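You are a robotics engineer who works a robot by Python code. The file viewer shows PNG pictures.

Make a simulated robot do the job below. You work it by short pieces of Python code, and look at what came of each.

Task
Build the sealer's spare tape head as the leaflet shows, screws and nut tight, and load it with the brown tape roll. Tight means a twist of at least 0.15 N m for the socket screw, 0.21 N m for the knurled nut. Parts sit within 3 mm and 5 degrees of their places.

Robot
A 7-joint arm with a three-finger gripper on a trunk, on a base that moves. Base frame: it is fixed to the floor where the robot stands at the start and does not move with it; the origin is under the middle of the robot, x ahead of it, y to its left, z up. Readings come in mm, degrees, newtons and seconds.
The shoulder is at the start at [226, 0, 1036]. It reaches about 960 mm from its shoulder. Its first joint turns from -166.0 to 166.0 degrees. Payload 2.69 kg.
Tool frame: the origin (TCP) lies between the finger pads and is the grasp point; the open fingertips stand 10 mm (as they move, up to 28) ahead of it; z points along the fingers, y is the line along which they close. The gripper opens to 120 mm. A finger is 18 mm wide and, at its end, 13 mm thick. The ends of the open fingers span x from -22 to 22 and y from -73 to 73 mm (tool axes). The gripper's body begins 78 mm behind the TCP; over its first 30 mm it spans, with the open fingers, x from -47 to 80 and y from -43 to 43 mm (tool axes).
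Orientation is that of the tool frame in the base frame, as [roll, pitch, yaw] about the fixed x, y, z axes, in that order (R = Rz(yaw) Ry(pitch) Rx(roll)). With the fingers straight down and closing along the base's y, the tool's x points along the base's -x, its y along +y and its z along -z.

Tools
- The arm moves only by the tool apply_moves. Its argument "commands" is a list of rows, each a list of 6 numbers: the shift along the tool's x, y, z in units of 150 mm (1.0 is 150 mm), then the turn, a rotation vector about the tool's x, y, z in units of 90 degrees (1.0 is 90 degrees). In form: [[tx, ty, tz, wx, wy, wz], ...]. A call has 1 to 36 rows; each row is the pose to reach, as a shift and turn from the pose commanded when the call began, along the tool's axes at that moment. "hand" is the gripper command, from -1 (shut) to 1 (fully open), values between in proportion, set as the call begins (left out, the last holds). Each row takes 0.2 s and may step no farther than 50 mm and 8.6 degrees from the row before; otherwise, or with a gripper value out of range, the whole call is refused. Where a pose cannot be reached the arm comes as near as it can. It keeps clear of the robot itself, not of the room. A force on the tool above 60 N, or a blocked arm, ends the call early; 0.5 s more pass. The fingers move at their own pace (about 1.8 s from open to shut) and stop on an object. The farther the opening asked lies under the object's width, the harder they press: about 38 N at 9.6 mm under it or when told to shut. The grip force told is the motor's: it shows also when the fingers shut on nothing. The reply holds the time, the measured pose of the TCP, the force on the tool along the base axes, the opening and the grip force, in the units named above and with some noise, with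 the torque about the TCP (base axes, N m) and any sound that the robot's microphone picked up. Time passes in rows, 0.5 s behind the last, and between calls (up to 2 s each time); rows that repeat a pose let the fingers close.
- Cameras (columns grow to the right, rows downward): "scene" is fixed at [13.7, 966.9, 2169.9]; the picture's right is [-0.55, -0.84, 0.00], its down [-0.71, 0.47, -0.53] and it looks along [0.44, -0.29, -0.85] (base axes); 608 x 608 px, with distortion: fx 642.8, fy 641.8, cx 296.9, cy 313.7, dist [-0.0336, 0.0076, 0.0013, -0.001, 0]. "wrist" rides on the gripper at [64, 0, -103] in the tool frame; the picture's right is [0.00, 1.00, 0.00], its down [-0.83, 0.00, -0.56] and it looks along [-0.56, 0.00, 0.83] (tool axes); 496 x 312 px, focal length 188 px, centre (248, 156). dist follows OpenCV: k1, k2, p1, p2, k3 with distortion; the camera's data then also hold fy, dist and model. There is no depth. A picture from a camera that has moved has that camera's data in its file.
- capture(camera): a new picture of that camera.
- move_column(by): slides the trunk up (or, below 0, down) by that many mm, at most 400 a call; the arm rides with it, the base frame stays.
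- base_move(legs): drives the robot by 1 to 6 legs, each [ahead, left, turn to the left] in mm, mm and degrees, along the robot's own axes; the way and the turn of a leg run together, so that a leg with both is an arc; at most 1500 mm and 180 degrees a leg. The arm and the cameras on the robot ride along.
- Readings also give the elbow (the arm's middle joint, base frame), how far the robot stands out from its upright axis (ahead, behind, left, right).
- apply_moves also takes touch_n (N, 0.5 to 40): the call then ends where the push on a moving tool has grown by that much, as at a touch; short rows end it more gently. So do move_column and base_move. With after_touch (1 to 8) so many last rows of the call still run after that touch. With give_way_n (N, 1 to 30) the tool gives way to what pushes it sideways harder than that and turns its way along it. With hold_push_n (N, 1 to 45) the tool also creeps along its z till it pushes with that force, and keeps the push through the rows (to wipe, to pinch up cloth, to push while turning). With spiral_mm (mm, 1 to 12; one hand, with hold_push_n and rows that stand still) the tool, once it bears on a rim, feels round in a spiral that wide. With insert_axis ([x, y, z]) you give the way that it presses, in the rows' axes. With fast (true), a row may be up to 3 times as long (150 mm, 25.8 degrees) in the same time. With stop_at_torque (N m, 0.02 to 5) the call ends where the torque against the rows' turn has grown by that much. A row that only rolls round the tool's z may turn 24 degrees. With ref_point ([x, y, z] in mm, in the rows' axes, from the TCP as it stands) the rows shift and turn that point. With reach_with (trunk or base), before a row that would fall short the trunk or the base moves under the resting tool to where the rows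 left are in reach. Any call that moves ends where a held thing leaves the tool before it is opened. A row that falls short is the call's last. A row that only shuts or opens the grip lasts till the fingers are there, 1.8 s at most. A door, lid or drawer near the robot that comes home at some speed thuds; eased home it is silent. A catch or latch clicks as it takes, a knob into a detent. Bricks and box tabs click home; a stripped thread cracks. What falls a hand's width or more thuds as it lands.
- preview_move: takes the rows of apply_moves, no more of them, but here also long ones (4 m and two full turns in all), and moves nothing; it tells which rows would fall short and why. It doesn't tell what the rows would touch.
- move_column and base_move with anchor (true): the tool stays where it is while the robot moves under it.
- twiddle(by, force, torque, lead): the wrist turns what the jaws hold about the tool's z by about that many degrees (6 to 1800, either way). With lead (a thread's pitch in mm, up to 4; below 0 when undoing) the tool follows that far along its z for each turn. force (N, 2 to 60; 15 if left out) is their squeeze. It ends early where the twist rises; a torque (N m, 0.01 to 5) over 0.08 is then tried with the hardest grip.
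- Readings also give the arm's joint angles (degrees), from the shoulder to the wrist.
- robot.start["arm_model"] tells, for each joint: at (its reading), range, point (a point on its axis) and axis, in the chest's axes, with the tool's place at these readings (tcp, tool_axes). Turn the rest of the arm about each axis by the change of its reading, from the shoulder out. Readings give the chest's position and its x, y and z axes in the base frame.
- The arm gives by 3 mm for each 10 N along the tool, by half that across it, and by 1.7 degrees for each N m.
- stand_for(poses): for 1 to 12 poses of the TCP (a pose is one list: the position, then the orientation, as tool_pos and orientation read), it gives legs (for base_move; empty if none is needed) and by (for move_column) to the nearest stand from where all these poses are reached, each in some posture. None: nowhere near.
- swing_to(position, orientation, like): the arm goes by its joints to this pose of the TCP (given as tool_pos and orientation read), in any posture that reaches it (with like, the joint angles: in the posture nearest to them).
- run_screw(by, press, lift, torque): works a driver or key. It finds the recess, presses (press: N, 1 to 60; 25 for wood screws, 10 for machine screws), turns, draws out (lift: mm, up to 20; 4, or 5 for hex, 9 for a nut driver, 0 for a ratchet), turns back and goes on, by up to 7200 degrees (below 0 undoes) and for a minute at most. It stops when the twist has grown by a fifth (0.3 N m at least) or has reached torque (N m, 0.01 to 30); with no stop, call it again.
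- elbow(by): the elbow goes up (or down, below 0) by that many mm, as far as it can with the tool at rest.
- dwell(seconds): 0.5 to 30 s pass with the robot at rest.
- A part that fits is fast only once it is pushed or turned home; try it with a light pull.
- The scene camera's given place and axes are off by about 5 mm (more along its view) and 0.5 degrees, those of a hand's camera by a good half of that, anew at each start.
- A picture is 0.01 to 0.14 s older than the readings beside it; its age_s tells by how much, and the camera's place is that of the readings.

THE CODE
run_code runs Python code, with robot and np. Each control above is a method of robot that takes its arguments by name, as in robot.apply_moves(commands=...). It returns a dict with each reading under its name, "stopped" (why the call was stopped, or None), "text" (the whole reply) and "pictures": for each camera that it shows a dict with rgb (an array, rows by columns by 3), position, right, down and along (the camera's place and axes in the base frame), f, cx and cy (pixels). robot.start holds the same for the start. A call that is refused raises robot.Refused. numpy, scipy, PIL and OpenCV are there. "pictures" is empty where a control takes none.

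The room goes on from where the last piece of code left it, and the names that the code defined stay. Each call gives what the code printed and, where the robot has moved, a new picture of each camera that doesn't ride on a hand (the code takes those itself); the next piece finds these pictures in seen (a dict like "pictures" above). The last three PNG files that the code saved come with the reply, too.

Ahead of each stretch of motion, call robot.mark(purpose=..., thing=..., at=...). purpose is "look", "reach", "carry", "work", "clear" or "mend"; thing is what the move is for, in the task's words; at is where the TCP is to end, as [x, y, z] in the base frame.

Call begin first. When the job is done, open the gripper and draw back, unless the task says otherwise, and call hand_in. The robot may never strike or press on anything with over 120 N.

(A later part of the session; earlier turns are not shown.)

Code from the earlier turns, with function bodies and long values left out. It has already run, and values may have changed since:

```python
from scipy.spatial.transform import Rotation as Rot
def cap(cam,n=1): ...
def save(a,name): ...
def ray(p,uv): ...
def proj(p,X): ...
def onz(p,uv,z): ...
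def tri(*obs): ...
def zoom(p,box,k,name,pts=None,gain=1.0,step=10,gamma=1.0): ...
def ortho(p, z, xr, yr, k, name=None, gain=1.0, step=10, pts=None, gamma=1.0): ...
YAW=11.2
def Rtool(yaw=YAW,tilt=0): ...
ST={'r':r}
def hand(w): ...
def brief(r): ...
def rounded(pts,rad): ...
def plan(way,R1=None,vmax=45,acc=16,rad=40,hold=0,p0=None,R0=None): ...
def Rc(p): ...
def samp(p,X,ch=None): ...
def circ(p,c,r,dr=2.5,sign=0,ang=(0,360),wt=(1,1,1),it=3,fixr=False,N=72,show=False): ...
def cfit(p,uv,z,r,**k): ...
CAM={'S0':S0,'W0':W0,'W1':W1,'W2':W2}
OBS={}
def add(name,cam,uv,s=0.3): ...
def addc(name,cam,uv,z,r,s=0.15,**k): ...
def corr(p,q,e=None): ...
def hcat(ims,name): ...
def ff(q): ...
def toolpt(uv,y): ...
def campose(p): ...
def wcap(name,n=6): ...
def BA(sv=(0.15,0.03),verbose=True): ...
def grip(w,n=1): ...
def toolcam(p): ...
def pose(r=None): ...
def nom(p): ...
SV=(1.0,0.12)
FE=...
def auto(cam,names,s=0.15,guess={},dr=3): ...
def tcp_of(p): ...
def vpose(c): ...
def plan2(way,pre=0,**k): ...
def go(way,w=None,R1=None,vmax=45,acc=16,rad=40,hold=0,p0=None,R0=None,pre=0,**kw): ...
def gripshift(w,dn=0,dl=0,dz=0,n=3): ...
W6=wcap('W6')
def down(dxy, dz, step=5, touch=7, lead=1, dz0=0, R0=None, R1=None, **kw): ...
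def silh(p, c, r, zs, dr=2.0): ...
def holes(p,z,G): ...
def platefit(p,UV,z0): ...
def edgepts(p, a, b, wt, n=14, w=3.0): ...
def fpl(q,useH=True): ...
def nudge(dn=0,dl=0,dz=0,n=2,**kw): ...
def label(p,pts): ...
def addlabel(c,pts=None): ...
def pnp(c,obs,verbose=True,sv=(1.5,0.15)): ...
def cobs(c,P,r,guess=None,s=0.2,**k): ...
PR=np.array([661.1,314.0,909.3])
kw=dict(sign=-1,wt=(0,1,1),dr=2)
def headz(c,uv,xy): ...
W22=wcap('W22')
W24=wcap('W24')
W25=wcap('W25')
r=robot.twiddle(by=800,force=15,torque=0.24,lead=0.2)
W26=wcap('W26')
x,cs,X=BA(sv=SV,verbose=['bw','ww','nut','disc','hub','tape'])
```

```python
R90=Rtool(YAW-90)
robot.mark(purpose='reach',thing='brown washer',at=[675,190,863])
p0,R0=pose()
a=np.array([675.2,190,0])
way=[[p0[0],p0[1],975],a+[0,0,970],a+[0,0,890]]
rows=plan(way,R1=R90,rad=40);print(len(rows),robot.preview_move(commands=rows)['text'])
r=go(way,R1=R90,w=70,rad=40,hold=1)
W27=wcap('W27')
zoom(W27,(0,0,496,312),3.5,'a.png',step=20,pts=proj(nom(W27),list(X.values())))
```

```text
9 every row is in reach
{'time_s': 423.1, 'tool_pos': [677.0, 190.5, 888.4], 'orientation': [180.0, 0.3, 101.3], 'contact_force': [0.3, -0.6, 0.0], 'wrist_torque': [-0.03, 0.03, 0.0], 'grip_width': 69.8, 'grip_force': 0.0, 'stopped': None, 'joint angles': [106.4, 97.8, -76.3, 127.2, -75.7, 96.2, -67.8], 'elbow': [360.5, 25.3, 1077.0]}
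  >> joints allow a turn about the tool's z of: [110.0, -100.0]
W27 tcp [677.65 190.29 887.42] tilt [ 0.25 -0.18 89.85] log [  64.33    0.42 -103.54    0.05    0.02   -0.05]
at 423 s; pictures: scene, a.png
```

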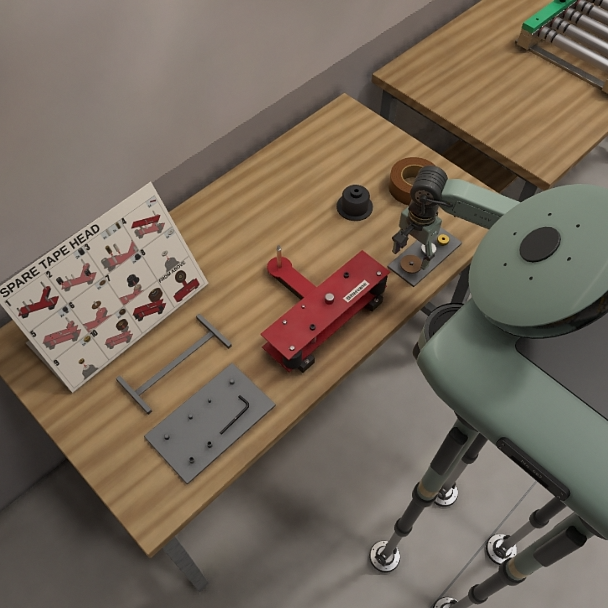

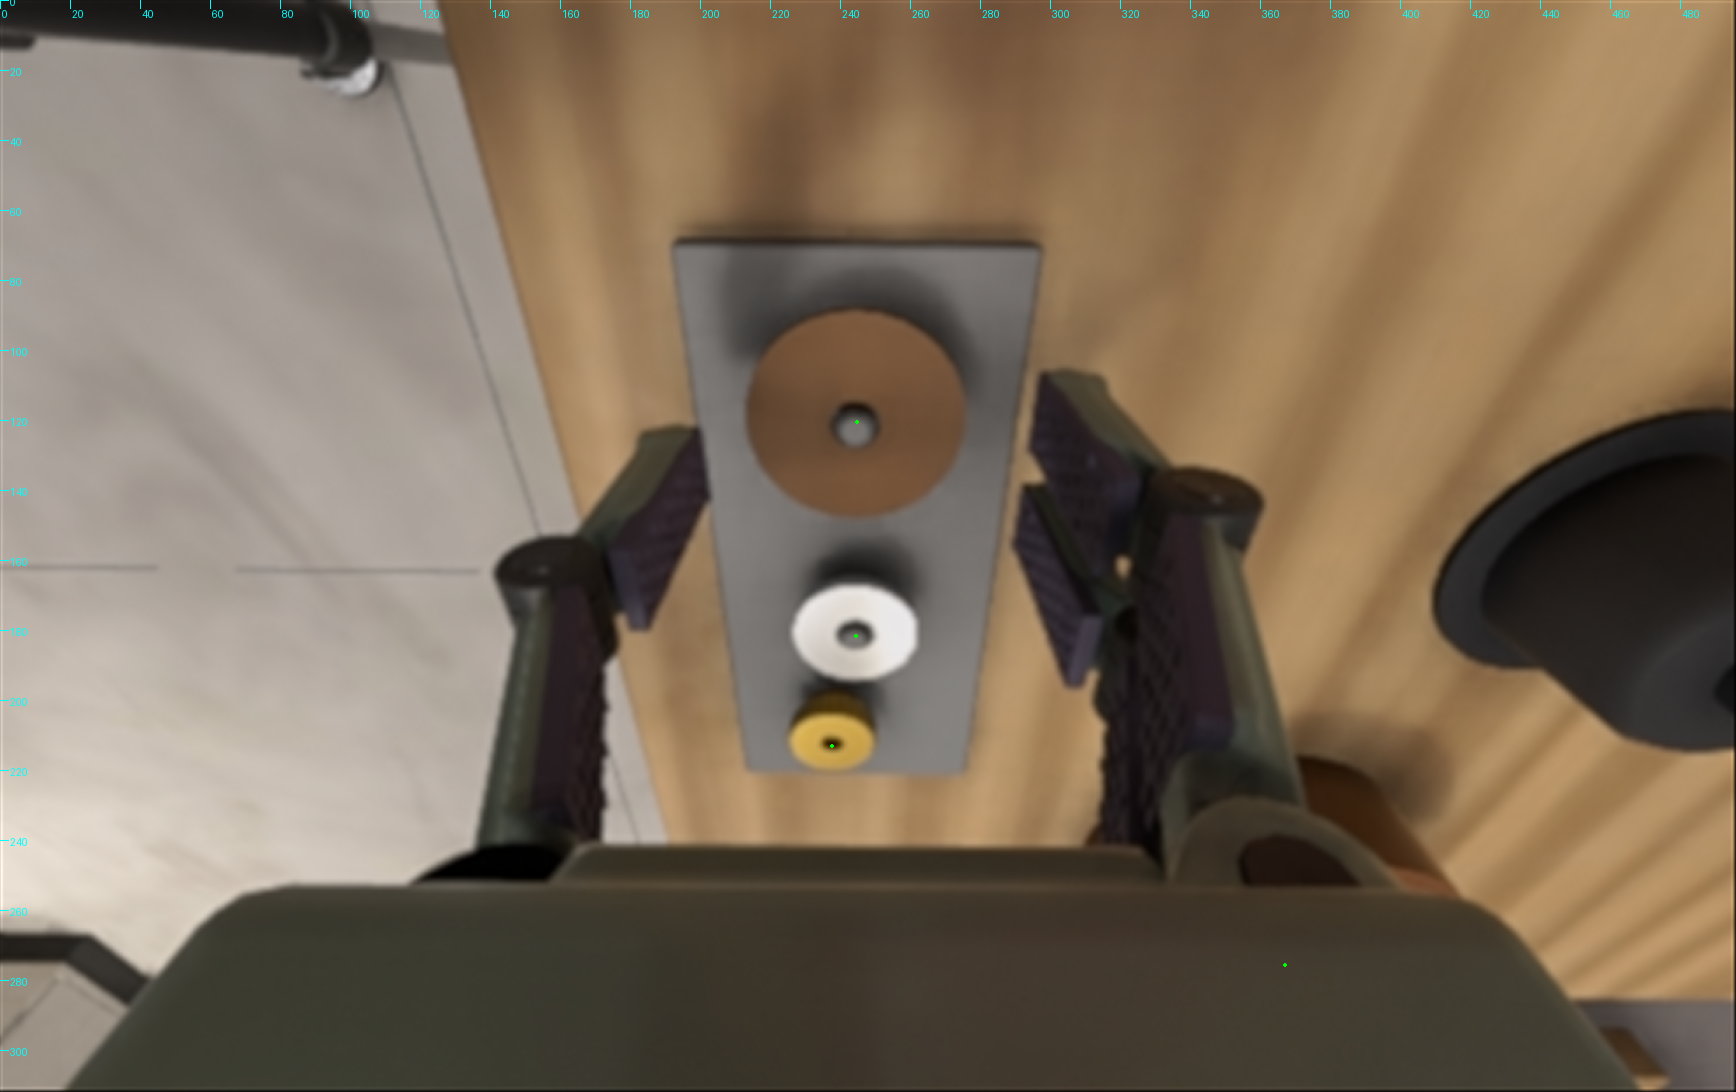

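```python
auto('W27',['bw','ww'],s=0.2,dr=4);auto('W27',['nut'],s=0.2)
for i,(a,b,c) in enumerate([((192.3,69.8),(175,40.3),(413.2,286)),((297.6,70.8),(187.8,114),(386.7,266)),((276,220.8),(45.5,113),(435.6,223.4)),((213.3,220.3),None,(461.3,242.4))]):
    add('t%d'%i,'W27',a,.6);add('t%d'%i,'S0',c,.6)
    if b: add('t%d'%i,'W6',b,.6)
x,cs,X=BA(sv=SV,verbose=['bw','ww','nut','t0','t1','t2','t3'])
p0,R0=vpose('W27');print(p0,R0.T@(X['bw']-p0))
a=X['bw']
r=go([[a[0],a[1],875],[a[0],a[1],a[2]+23.3]],p0=p0,R0=R90,R1=R90,acc=7,rad=5,hold=1)
G=wcap('G');del CAM['G']
o=circ(toolcam(G),[0,0,-23.5],28,dr=3,sign=-1,wt=(1,0,-1));print(o['c'],o['r'],o['rms'])
zoom(G,(170,70,330,200),9,'b.png',gain=1.2,gamma=0.8)
```

```text
bw W27 [244.4  120.71] [-0.23 -0.3   0.  ] r 27.66 rms 0.13 n 72
ww W27 [244.26 181.27] [-0.49  0.47  0.  ] r 19.46 rms 0.13 n 72
nut W27 [237.67 212.26] [-0.27  1.39  0.  ] r 3.11 rms 0.10 n 72
cost 60.494911656394336 scene [-3.01 -3.02  7.57 -0.01 -0.14  0.06] wrist [ 0.1  -1.06 -1.91 -0.09 -0.1  -0.27]
bw [674.79 189.7  838.7 ] {'S0': [-0.0, 0.0], 'W1': [-0.2, -0.1], 'W6': [-0.0, 0.1], 'W22': [-0.0, 0.0], 'W24': [0.1, -0.1], 'W27': [0.0, -0.0]}
ww [688.4  120.56 839.93] {'S0': [0.1, 0.0], 'W0': [-0.0, 0.1], 'W1': [-0.1, -0.3], 'W6': [0.1, 0.1], 'W27': [0.1, -0.0]}
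nut [690.04  69.64 841.21] {'S0': [0.1, 0.1], 'W0': [-0.0, 0.0], 'W1': [0.1, 0.1], 'W6': [0.0, -0.1], 'W24': [-0.0, 0.1], 'W27': [-0.1, 0.1]}
t0 [623.84 218.78 821.5 ] {'W27': [0.2, -0.3], 'S0': [0.3, -0.1], 'W6': [-0.2, -0.1]}
t1 [711.84 235.73 819.44] {'W27': [0.0, 0.1], 'S0': [0.1, -0.2], 'W6': [0.2, -0.1]}
t2 [750.59  39.12 821.88] {'W27': [-0.2, 0.1], 'S0': [0.2, -0.2], 'W6': [0.2, 0.1]}
t3 [661.81  26.81 825.68] {'W27': [-0.1, -0.1], 'S0': [0.0, -0.3]}
[677.78 191.19 888.46] [-0.6  -3.2  49.76]
{'time_s': 424.0, 'tool_pos': [673.5, 189.3, 862.4], 'orientation': [180.0, 0.3, 101.3], 'contact_force': [-0.1, -0.7, 0.5], 'wrist_torque': [-0.03, 0.0, -0.01], 'grip_width': 69.8, 'grip_force': 0.0, 'stopped': None, 'joint angles': [107.3, 96.0, -79.6, 128.9, -79.1, 94.4, -67.7], 'elbow': [354.0, 24.4, 1068.5]}
  >> joints allow a turn about the tool's z of: [150.0, -100.0]
G tcp [672.56 189.79 861.29] tilt [ 0.13 -0.27 89.78] log [  65.3    -1.33 -103.44   -0.09    0.04   -0.12]
[ -0.45   0.9  -23.5 ] 27.606618134483313 0.09986441941651625
at 424 s; pictures: scene, b.png
```

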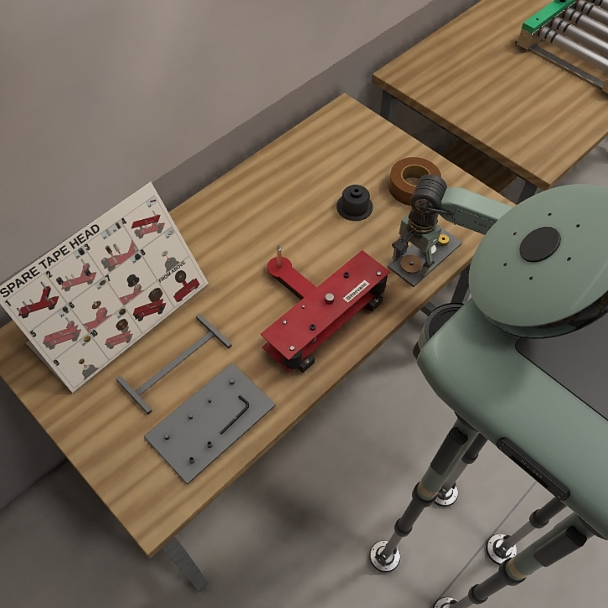

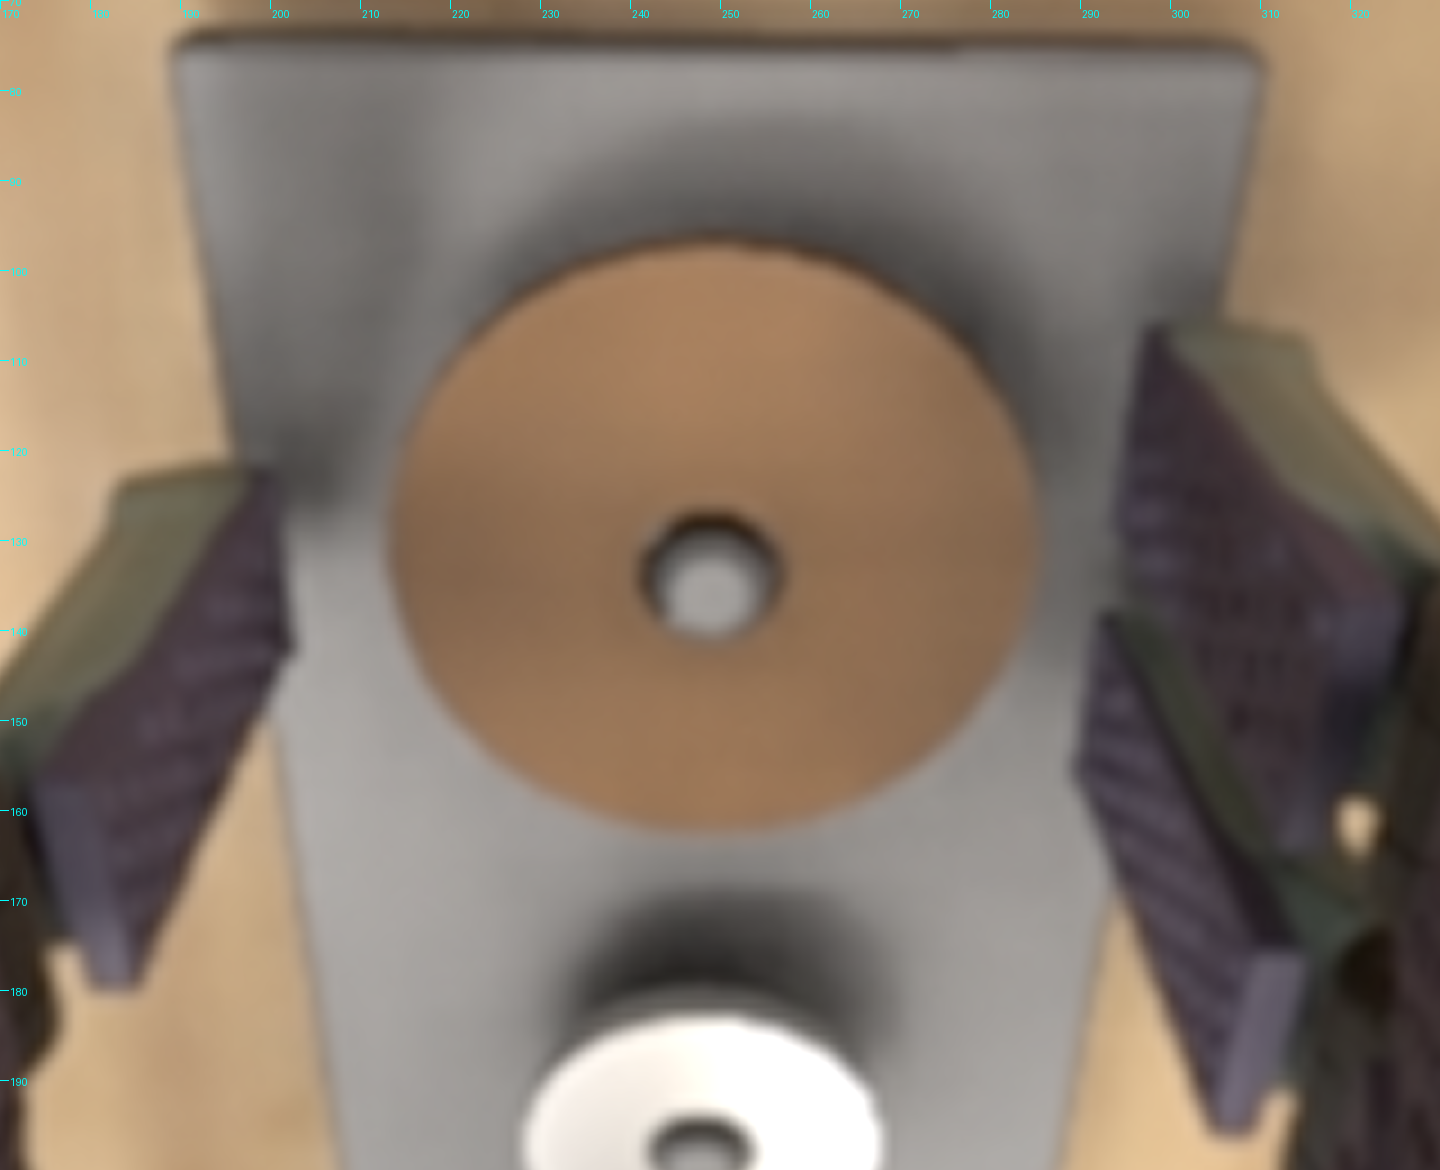

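```python
r=gripshift(47,dn=-0.5,dl=0.7,dz=-1.0,n=4)
G=wcap('G');del CAM['G']
o=circ(toolcam(G),[0,0,-22.5],28,dr=3,sign=-1,wt=(1,0,-1),ang=((-50,50),(130,230)));print(o['c'],o['r'],o['rms'])
zoom(G,(170,70,330,200),9,'b.png',gain=1.2,gamma=0.8)
A=[];b=[]
for c,z0,z1 in(('W24',870,908),('W26',855,868),('W12',870,885),('W2',870,905),('W1',880,905),('W10',870,905),('W0',875,905)):
    e,off,rr=silh(cs[c],X['disc'],5.4,np.linspace(z0,z1,20),dr=2.5);print(c,e,'%.2f r %.2f'%(off,rr));A.append(e);b.append(off)
SP=X['disc'][:2]+np.linalg.lstsq(np.array(A),np.array(b),rcond=None)[0];print(SP,X['disc'])
print(headz('W24',(416.5,221.5),SP),headz('W24',(408,211.7),SP),headz('W10',(148.3,230.3),SP),headz('W10',(151.5,222.5),SP))
for c in('W24','W10'):print(silh(cs[c],np.r_[SP,0],3.8,np.linspace(919,926,10)))
```

```text
{'time_s': 424.9, 'tool_pos': [672.3, 190.1, 862.0], 'orientation': [180.0, 0.3, 101.3], 'contact_force': [-0.8, -0.2, 0.6], 'wrist_torque': [0.01, -0.04, 0.0], 'grip_width': 54.7, 'grip_force': 25.2, 'stopped': None, 'joint angles': [107.3, 95.9, -79.7, 128.9, -79.2, 94.4, -67.8], 'elbow': [356.1, 20.0, 1063.2]}
  >> mean force: [0.25, -0.03, 0.42]
  >> joints allow a turn about the tool's z of: [150.0, -100.0]
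G tcp [673.13 189.07 861.28] tilt [ 0.12 -0.4  89.88] log [  63.59    0.07 -103.73   -0.18   -0.03   -0.02]
[  0.19  -0.05 -22.5 ] 27.985039754367474 0.09373400645781871
W24 [-0.29  0.96] 0.00 r 5.78
W26 [-0.19  0.98] 0.12 r 6.15
W12 [-0.14  0.99] 0.12 r 5.65
W2 [0.67 0.74] 0.25 r 5.65
W1 [-0.25  0.97] -0.44 r 5.34
W10 [0.33 0.94] -0.25 r 5.65
W0 [-0.79  0.61] 0.31 r 5.34
[847.35 478.5 ] [847.43 478.52 845.24]
(array([847.22, 478.94, 929.9 ]), array([-0.13,  0.43])) (array([847.2 , 479.  , 918.52]), array([-0.15,  0.5 ])) (array([847.19, 478.03, 929.  ]), array([-0.17, -0.48])) (array([846.91, 477.25, 917.23]), array([-0.44, -1.26]))
(array([-0.29,  0.96]), np.float64(-0.3999999999999999), np.float64(2.1999999999999997))
(array([0.33, 0.94]), np.float64(-0.75), np.float64(2.55))
at 425 s; pictures: scene, b.png
```

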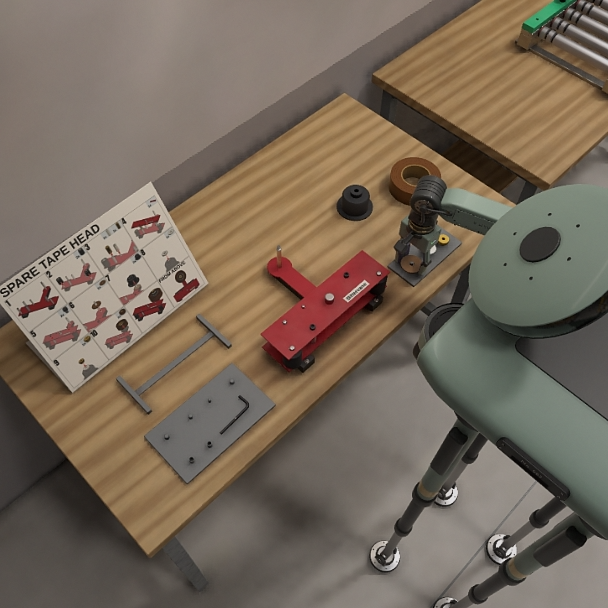

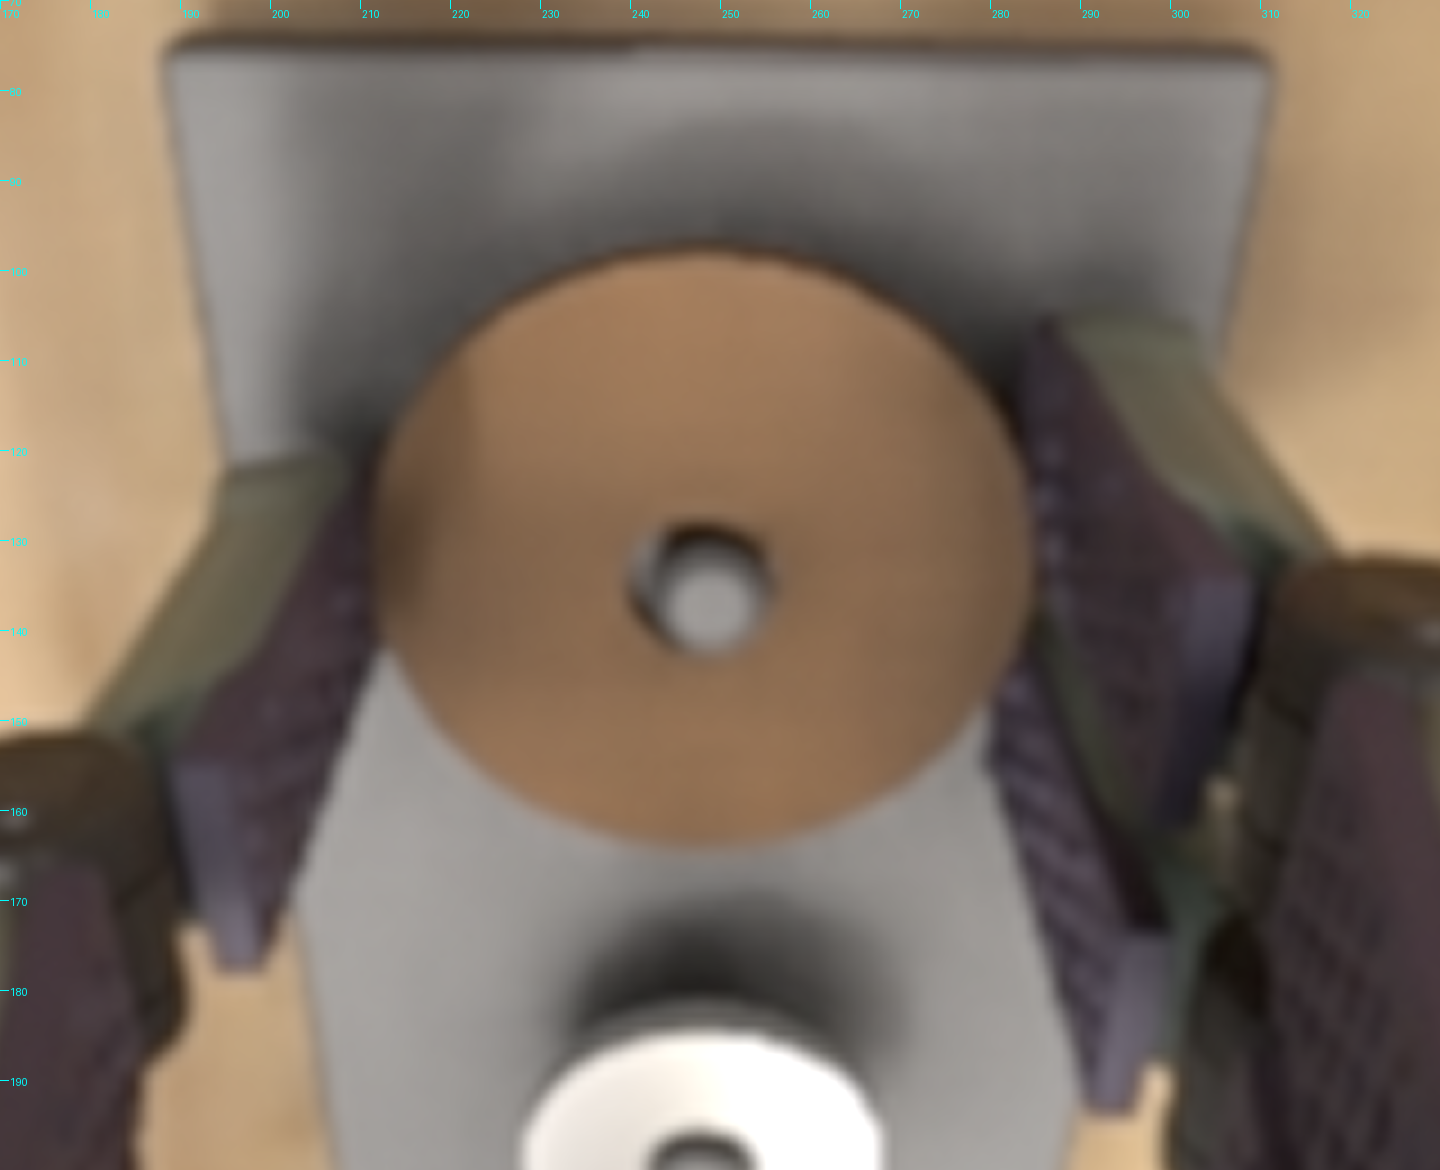

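```python
robot.mark(purpose='carry',thing='brown washer',at=[847,478,875])
p0,R0=pose()
t=np.r_[SP,968]
way=[[p0[0],p0[1],978],t+[0,0,12],t]
r=go(way,R1=R90,rad=60,hold=2)
W28=wcap('W28')
zoom(W28,(0,0,496,312),3.5,'a.png',step=20,pts=proj(nom(W28),list(X.values())))
zoom(W28,(180,50,320,180),10,'b.png',gain=1.2,gamma=0.8,pts=proj(nom(W28),[np.r_[SP,z] for z in(845.3,917,930)]))
```

```text
{'time_s': 427.8, 'tool_pos': [848.8, 478.0, 970.0], 'orientation': [179.9, -0.4, 101.2], 'contact_force': [-0.8, -0.4, 0.3], 'wrist_torque': [0.0, 0.0, -0.02], 'grip_width': 54.7, 'grip_force': 24.5, 'stopped': None, 'joint angles': [51.8, 111.6, -81.4, 96.5, -67.2, 95.3, -42.7], 'elbow': [633.0, 193.1, 1156.1]}
  >> mean force: [-0.03, 0.09, -0.41]
  >> joints allow a turn about the tool's z of: [220.0, -130.0]
W28 tcp [848.26 477.57 969.68] tilt [-0.32  0.27 89.93] log [  64.43   -0.76 -104.15    0.07   -0.02   -0.07]
at 428 s; pictures: scene, a.png, b.png
```

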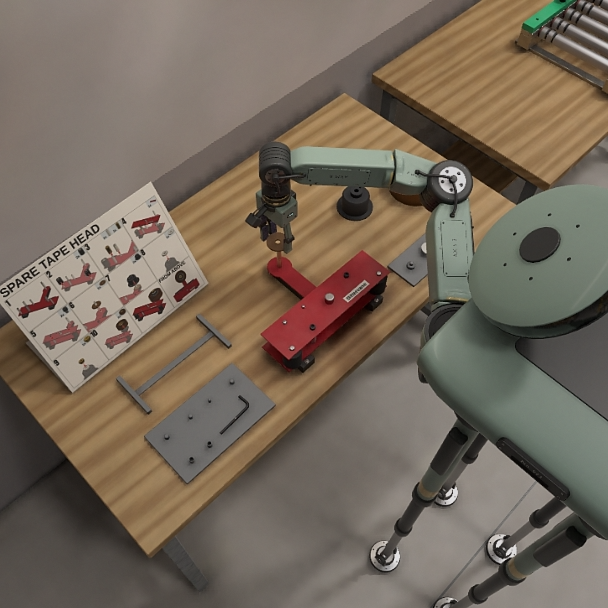

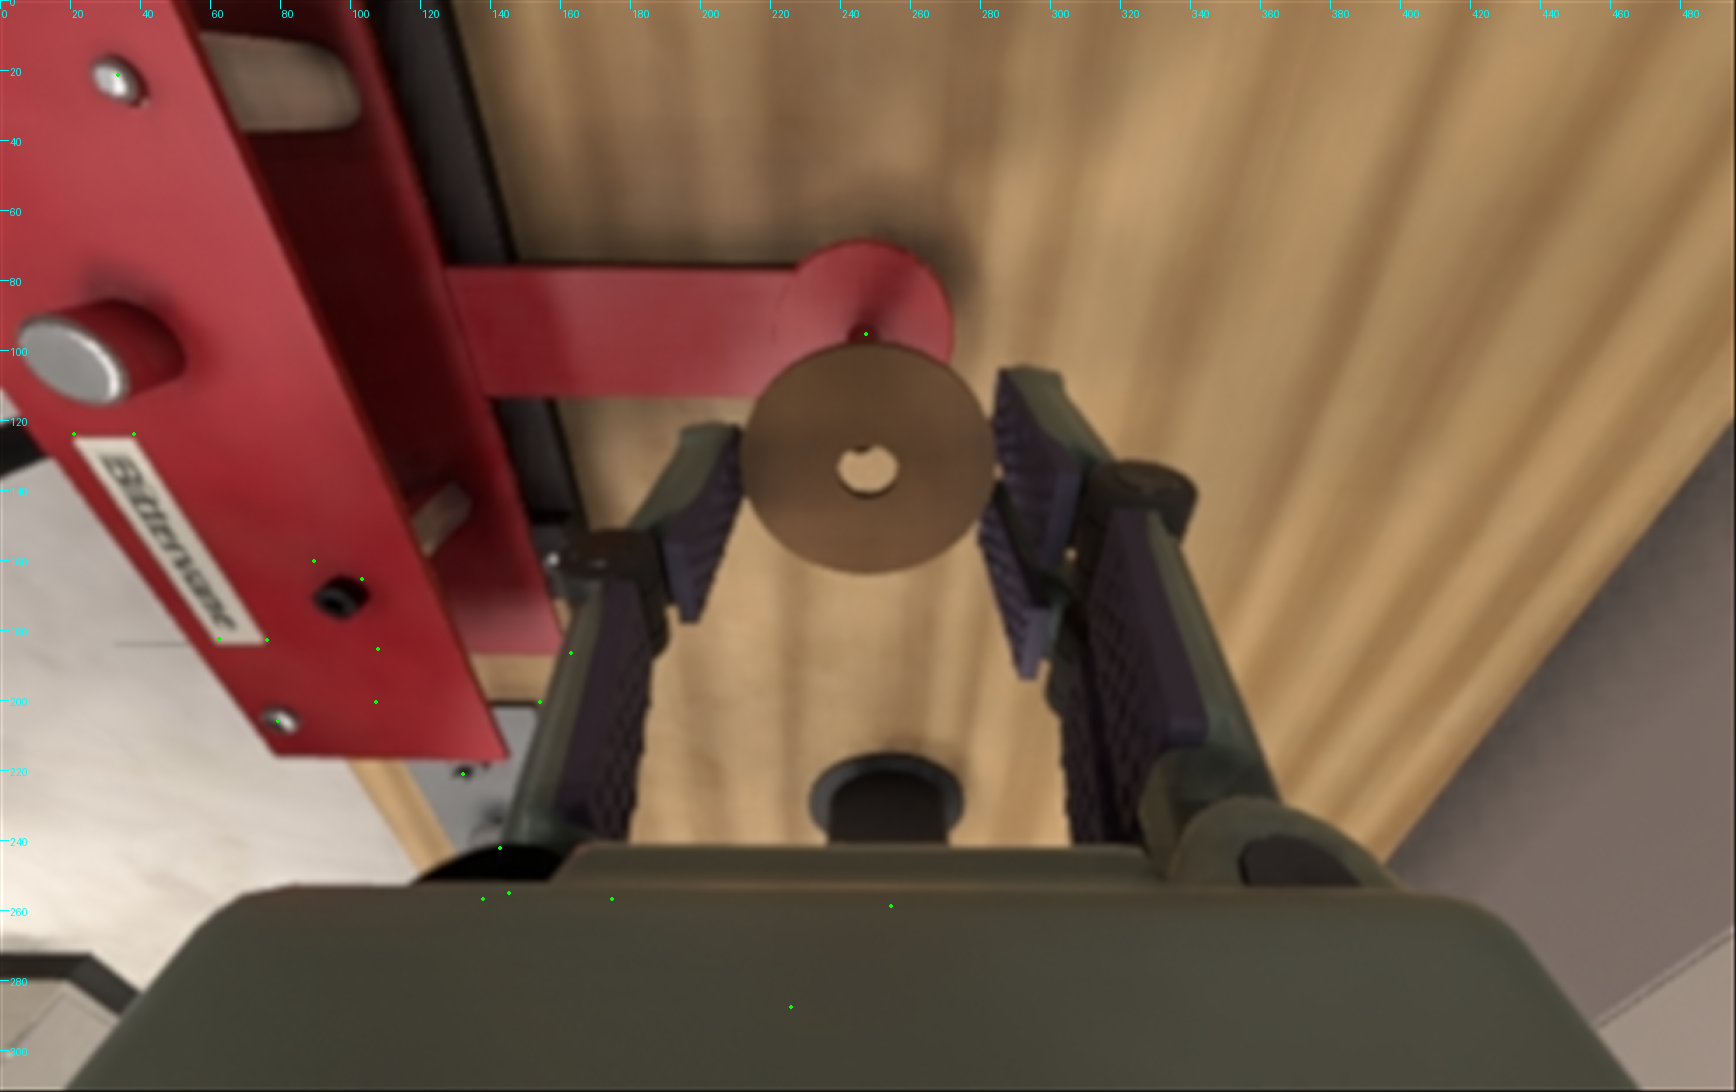

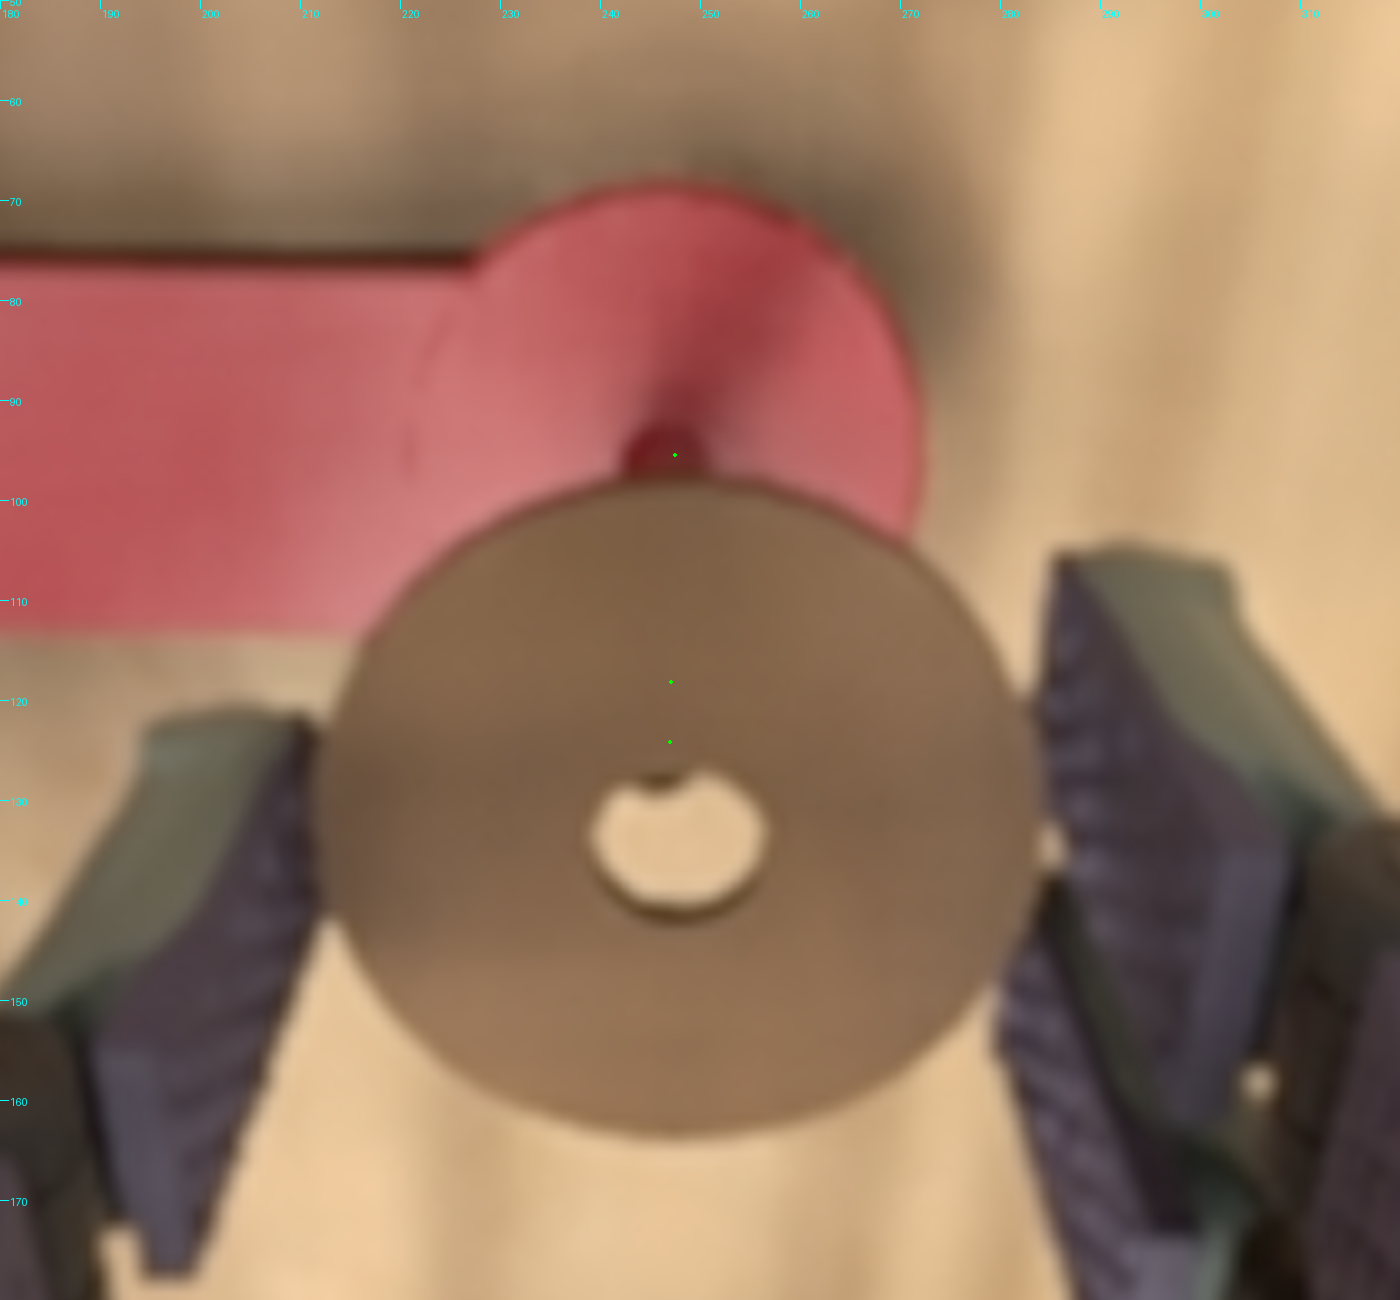

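```python
FE['disc']['ang']=(15,150)
auto('W28',['disc'],s=0.25,dr=4);addlabel('W28',[(62,184),(20.5,124.8),(38.3,125),(76.5,184.2)])
add('pinW','W28',(33.3,22.6),.5);add('pinR','W28',(80,206),.6)
x,cs,X=BA(sv=SV,verbose=['disc','lab0','lab1','pinW','pinR'])
t,R=vpose('W28');print(t,Rot.from_matrix(R90.T@R).as_rotvec(degrees=True))
o=circ(toolcam(W28),[0,0,-22.5],28,dr=2,ang=((-50,50),(130,230)));print(o['c'],o['r'],o['rms'])
o2=circ(cs['W28'],X['disc'],5.7,dr=2,ang=(45,160),fixr=True,sign=1);print('foot',o2['c'])
b=t+R@np.array([-0.3,0.05,23.5]);print(b,X['disc'][:2]-b[:2])
```

```text
disc W28 [246.3   96.87] [-1.14 -2.    0.  ] r 32.36 rms 0.12 n 71
cost 70.99655944370083 scene [-3.66 -2.76  8.03 -0.01 -0.11  0.07] wrist [ 0.06 -1.1  -1.93 -0.07 -0.1  -0.26]
disc [846.51 478.31 846.07] {'S0': [0.2, 0.0], 'W1': [0.1, 0.1], 'W12': [-0.0, 0.0], 'W2': [-0.4, -0.2], 'W24': [-0.0, -0.1], 'W26': [-0.0, 0.0], 'W28': [0.2, -0.2]}
lab0 [648.72 349.69 907.45] {'W16': [0.1, 0.1], 'W17': [-0.2, -0.2], 'W22': [-0.1, -0.0], 'W23': [0.1, 0.1], 'W24': [0.0, 0.1], 'W26': [-0.1, -0.0], 'W28': [0.1, -0.2]}
lab1 [634.16 424.03 907.47] {'W16': [0.0, 0.1], 'W17': [0.1, 0.4], 'W22': [0.1, -0.1], 'W23': [0.1, -0.2], 'W24': [-0.1, -0.1], 'W26': [0.0, 0.1], 'W28': [0.2, 0.1]}
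pinW [681.6  516.61 909.17] {'S0': [-0.0, 0.3], 'W1': [-0.2, -0.1], 'W4': [0.1, -0.1], 'W6': [0.0, 0.4], 'W10': [0.0, 0.2], 'W22': [-0.1, -0.4], 'W28': [-0.1, 0.1]}
pinR [660.39 313.38 909.44] {'S0': [0.0, 0.0], 'W1': [-0.1, 0.2], 'W22': [-0.2, 0.0], 'W24': [0.2, -0.2], 'W28': [-0.3, 0.8]}
[848.37 478.6  968.92] [-0.09  0.44 -0.11]
[ -0.07  -0.05 -22.5 ] 28.161726578235864 0.06762562322297502
foot [846.73 477.84 846.07]
[848.48 478.5  945.42] [-1.97 -0.18]
at 428 s; pictures: none, as the robot has not moved
```

```python
r=down((-1.85,-0.3),96,step=5,R0=R90,dz0=5,touch=4)
P1=wcap('P1');del CAM['P1']
zoom(P1,(140,50,360,250),6,'a.png',gain=1.2,gamma=0.8)
```

```text
{'time_s': 429.7, 'tool_pos': [846.9, 478.5, 945.5], 'orientation': [-180.0, -0.4, 101.2], 'contact_force': [-0.9, -0.3, -0.1], 'wrist_torque': [0.04, -0.01, -0.03], 'grip_width': 54.7, 'grip_force': 24.1, 'stopped': "stopped in row 7: the force on the tool changed by as much as was asked; the commanded pose now lies on the row's line, as far along as the tool got", 'joint angles': [52.1, 109.9, -83.1, 98.6, -69.0, 93.3, -41.9], 'elbow': [635.4, 188.0, 1145.6]}
  >> joints allow a turn about the tool's z of: [220.0, -130.0]
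  >> stopped in row 7: the force on the tool changed by as much as was asked; the commanded pose now lies on the row's line, as far along as the tool got
P1 tcp [846.65 477.81 944.91] tilt [-0.14  0.27 89.98] log [  64.33   -0.46 -103.75    0.08   -0.14   -0.02]
at 430 s; pictures: scene, a.png
```

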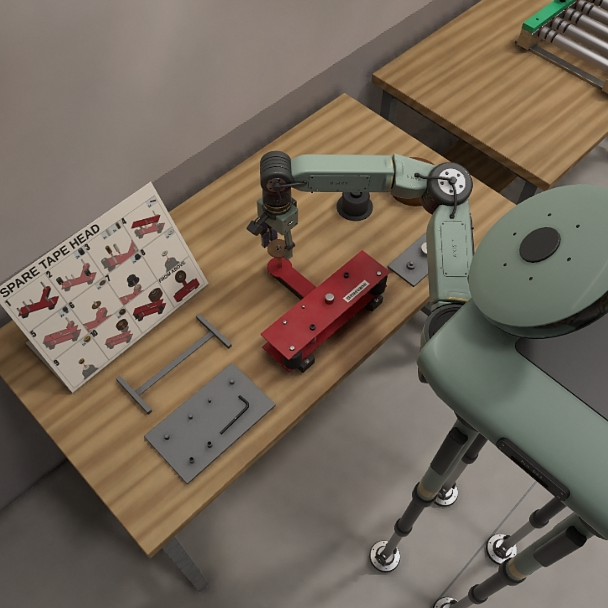

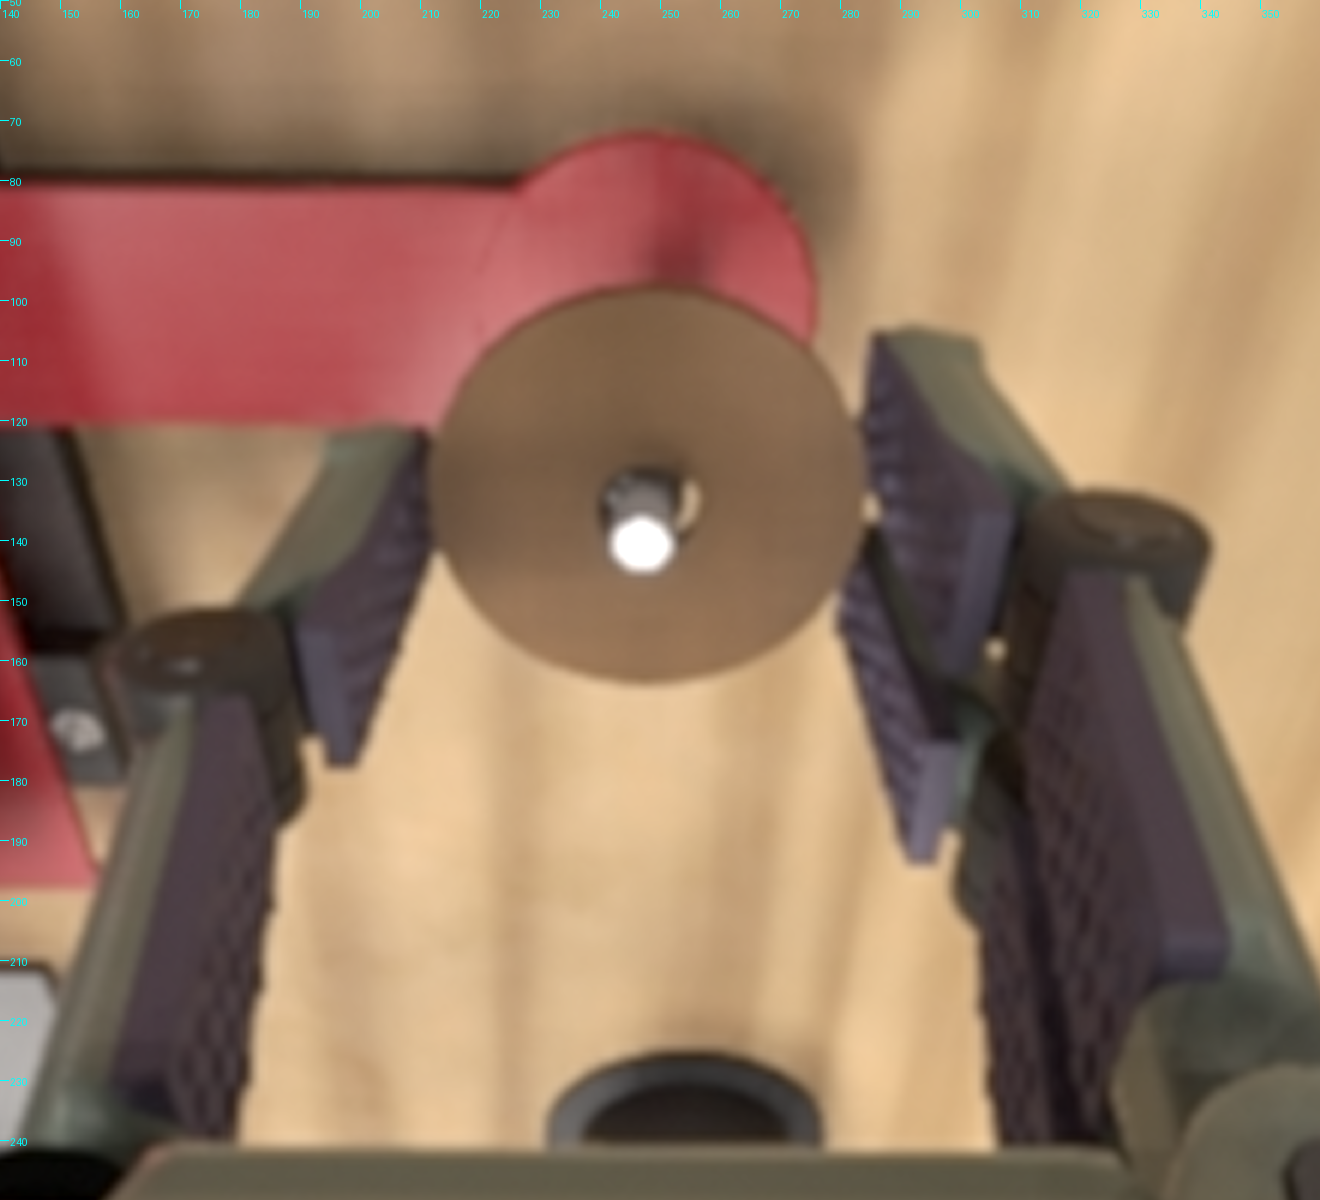

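```python
tc=toolcam(P1)
for zz in(-12,-13,-14,-15):
    o=circ(tc,onz(tc,(247,140.7),zz),3.7,dr=1.5,sign=-1);print(zz,o['c'],o['r'],o['rms'])
o=circ(tc,[0,0,-22.5],28,dr=2,ang=((-50,50),(130,230)));print(o['c'],o['r'],o['rms'])
o=circ(tc,[0,0,-98.6],31.6,dr=4,ang=(100,215),sign=1,wt=(-0.3,1,0),fixr=True);print('disc',o['c'],o['r'],o['rms'])
zoom(P1,(230,118,266,154),30,'a.png',gain=1.2,gamma=0.7)
```

```text
-12 [ -0.41  -0.71 -12.  ] 3.4955475995196132 0.04932961774832324
-13 [  0.15  -0.72 -13.  ] 3.5231207116115284 0.048033928740760706
-14 [  0.72  -0.72 -14.  ] 3.554464759290045 0.049288553360317885
-15 [  1.28  -0.72 -15.  ] 3.5825009721957657 0.04881238535658389
[ -0.09  -0.07 -22.5 ] 28.196331223345922 0.06808061559522029
disc [  0.33  -0.76 -98.6 ] 31.6 0.1303865187450448
at 430 s; pictures: a.png
```

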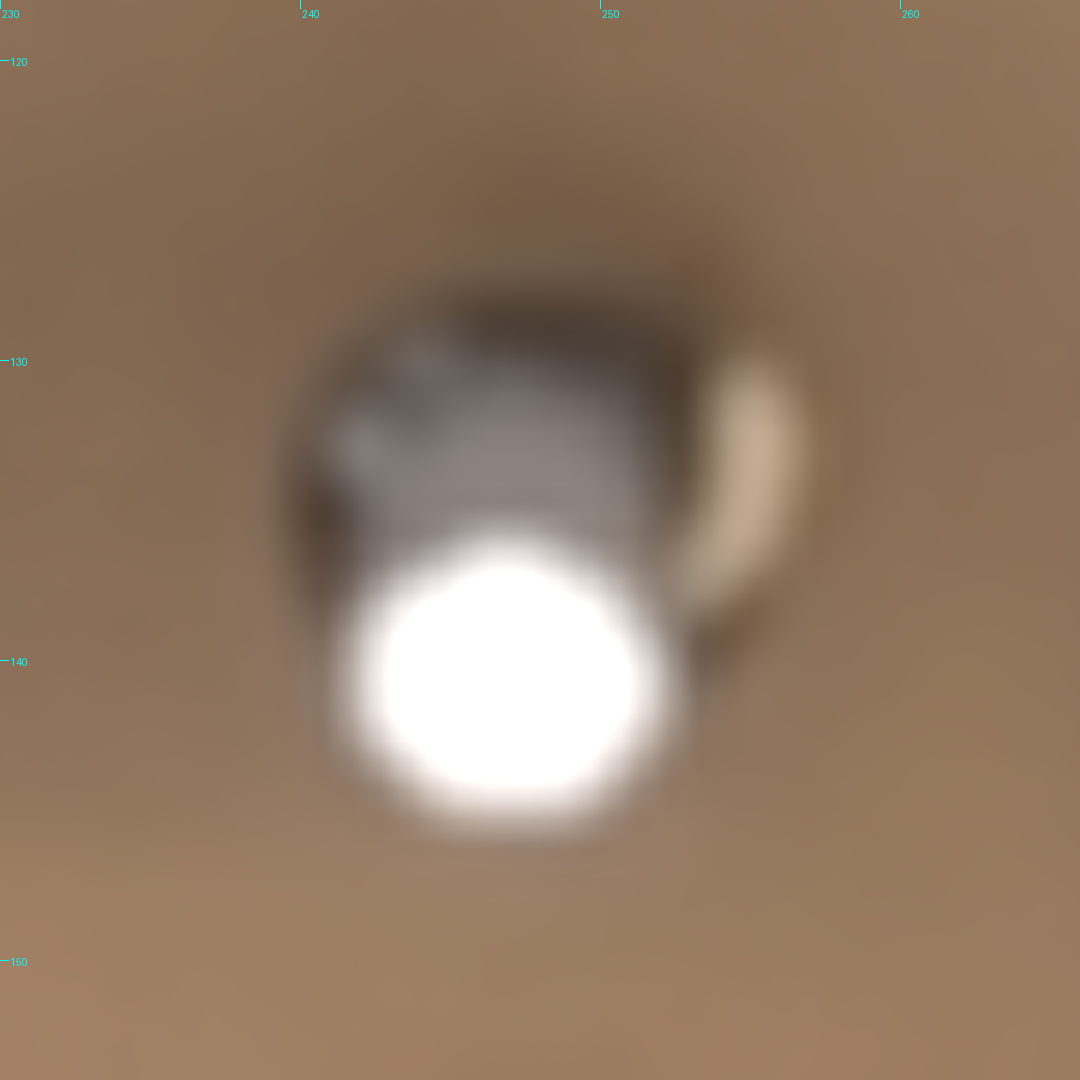

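```python
r=down((-0.72,-0.6),73,step=5,R0=R90,dz0=0,touch=5)
P1=wcap('P1');del CAM['P1']
zoom(P1,(140,50,360,250),6,'a.png',gain=1.2,gamma=0.8)
```

```text
{'time_s': 433.6, 'tool_pos': [846.8, 477.7, 877.7], 'orientation': [180.0, -0.5, 101.2], 'contact_force': [-0.9, -0.6, 1.2], 'wrist_torque': [-0.04, 0.0, 0.0], 'grip_width': 54.7, 'grip_force': 24.7, 'stopped': "stopped in row 16: the force on the tool changed by as much as was asked; the commanded pose now lies on the row's line, as far along as the tool got", 'joint angles': [52.4, 105.2, -88.5, 102.6, -74.5, 87.8, -40.1], 'elbow': [643.0, 178.5, 1114.9]}
  >> joints allow a turn about the tool's z of: [220.0, -130.0]
  >> stopped in row 16: the force on the tool changed by as much as was asked; the commanded pose now lies on the row's line, as far along as the tool got
P1 tcp [844.62 477.15 877.7 ] tilt [-0.23  0.19 89.99] log [  65.02   -2.5  -104.24   -0.03   -0.24   -0.01]
at 434 s; pictures: scene, a.png
```

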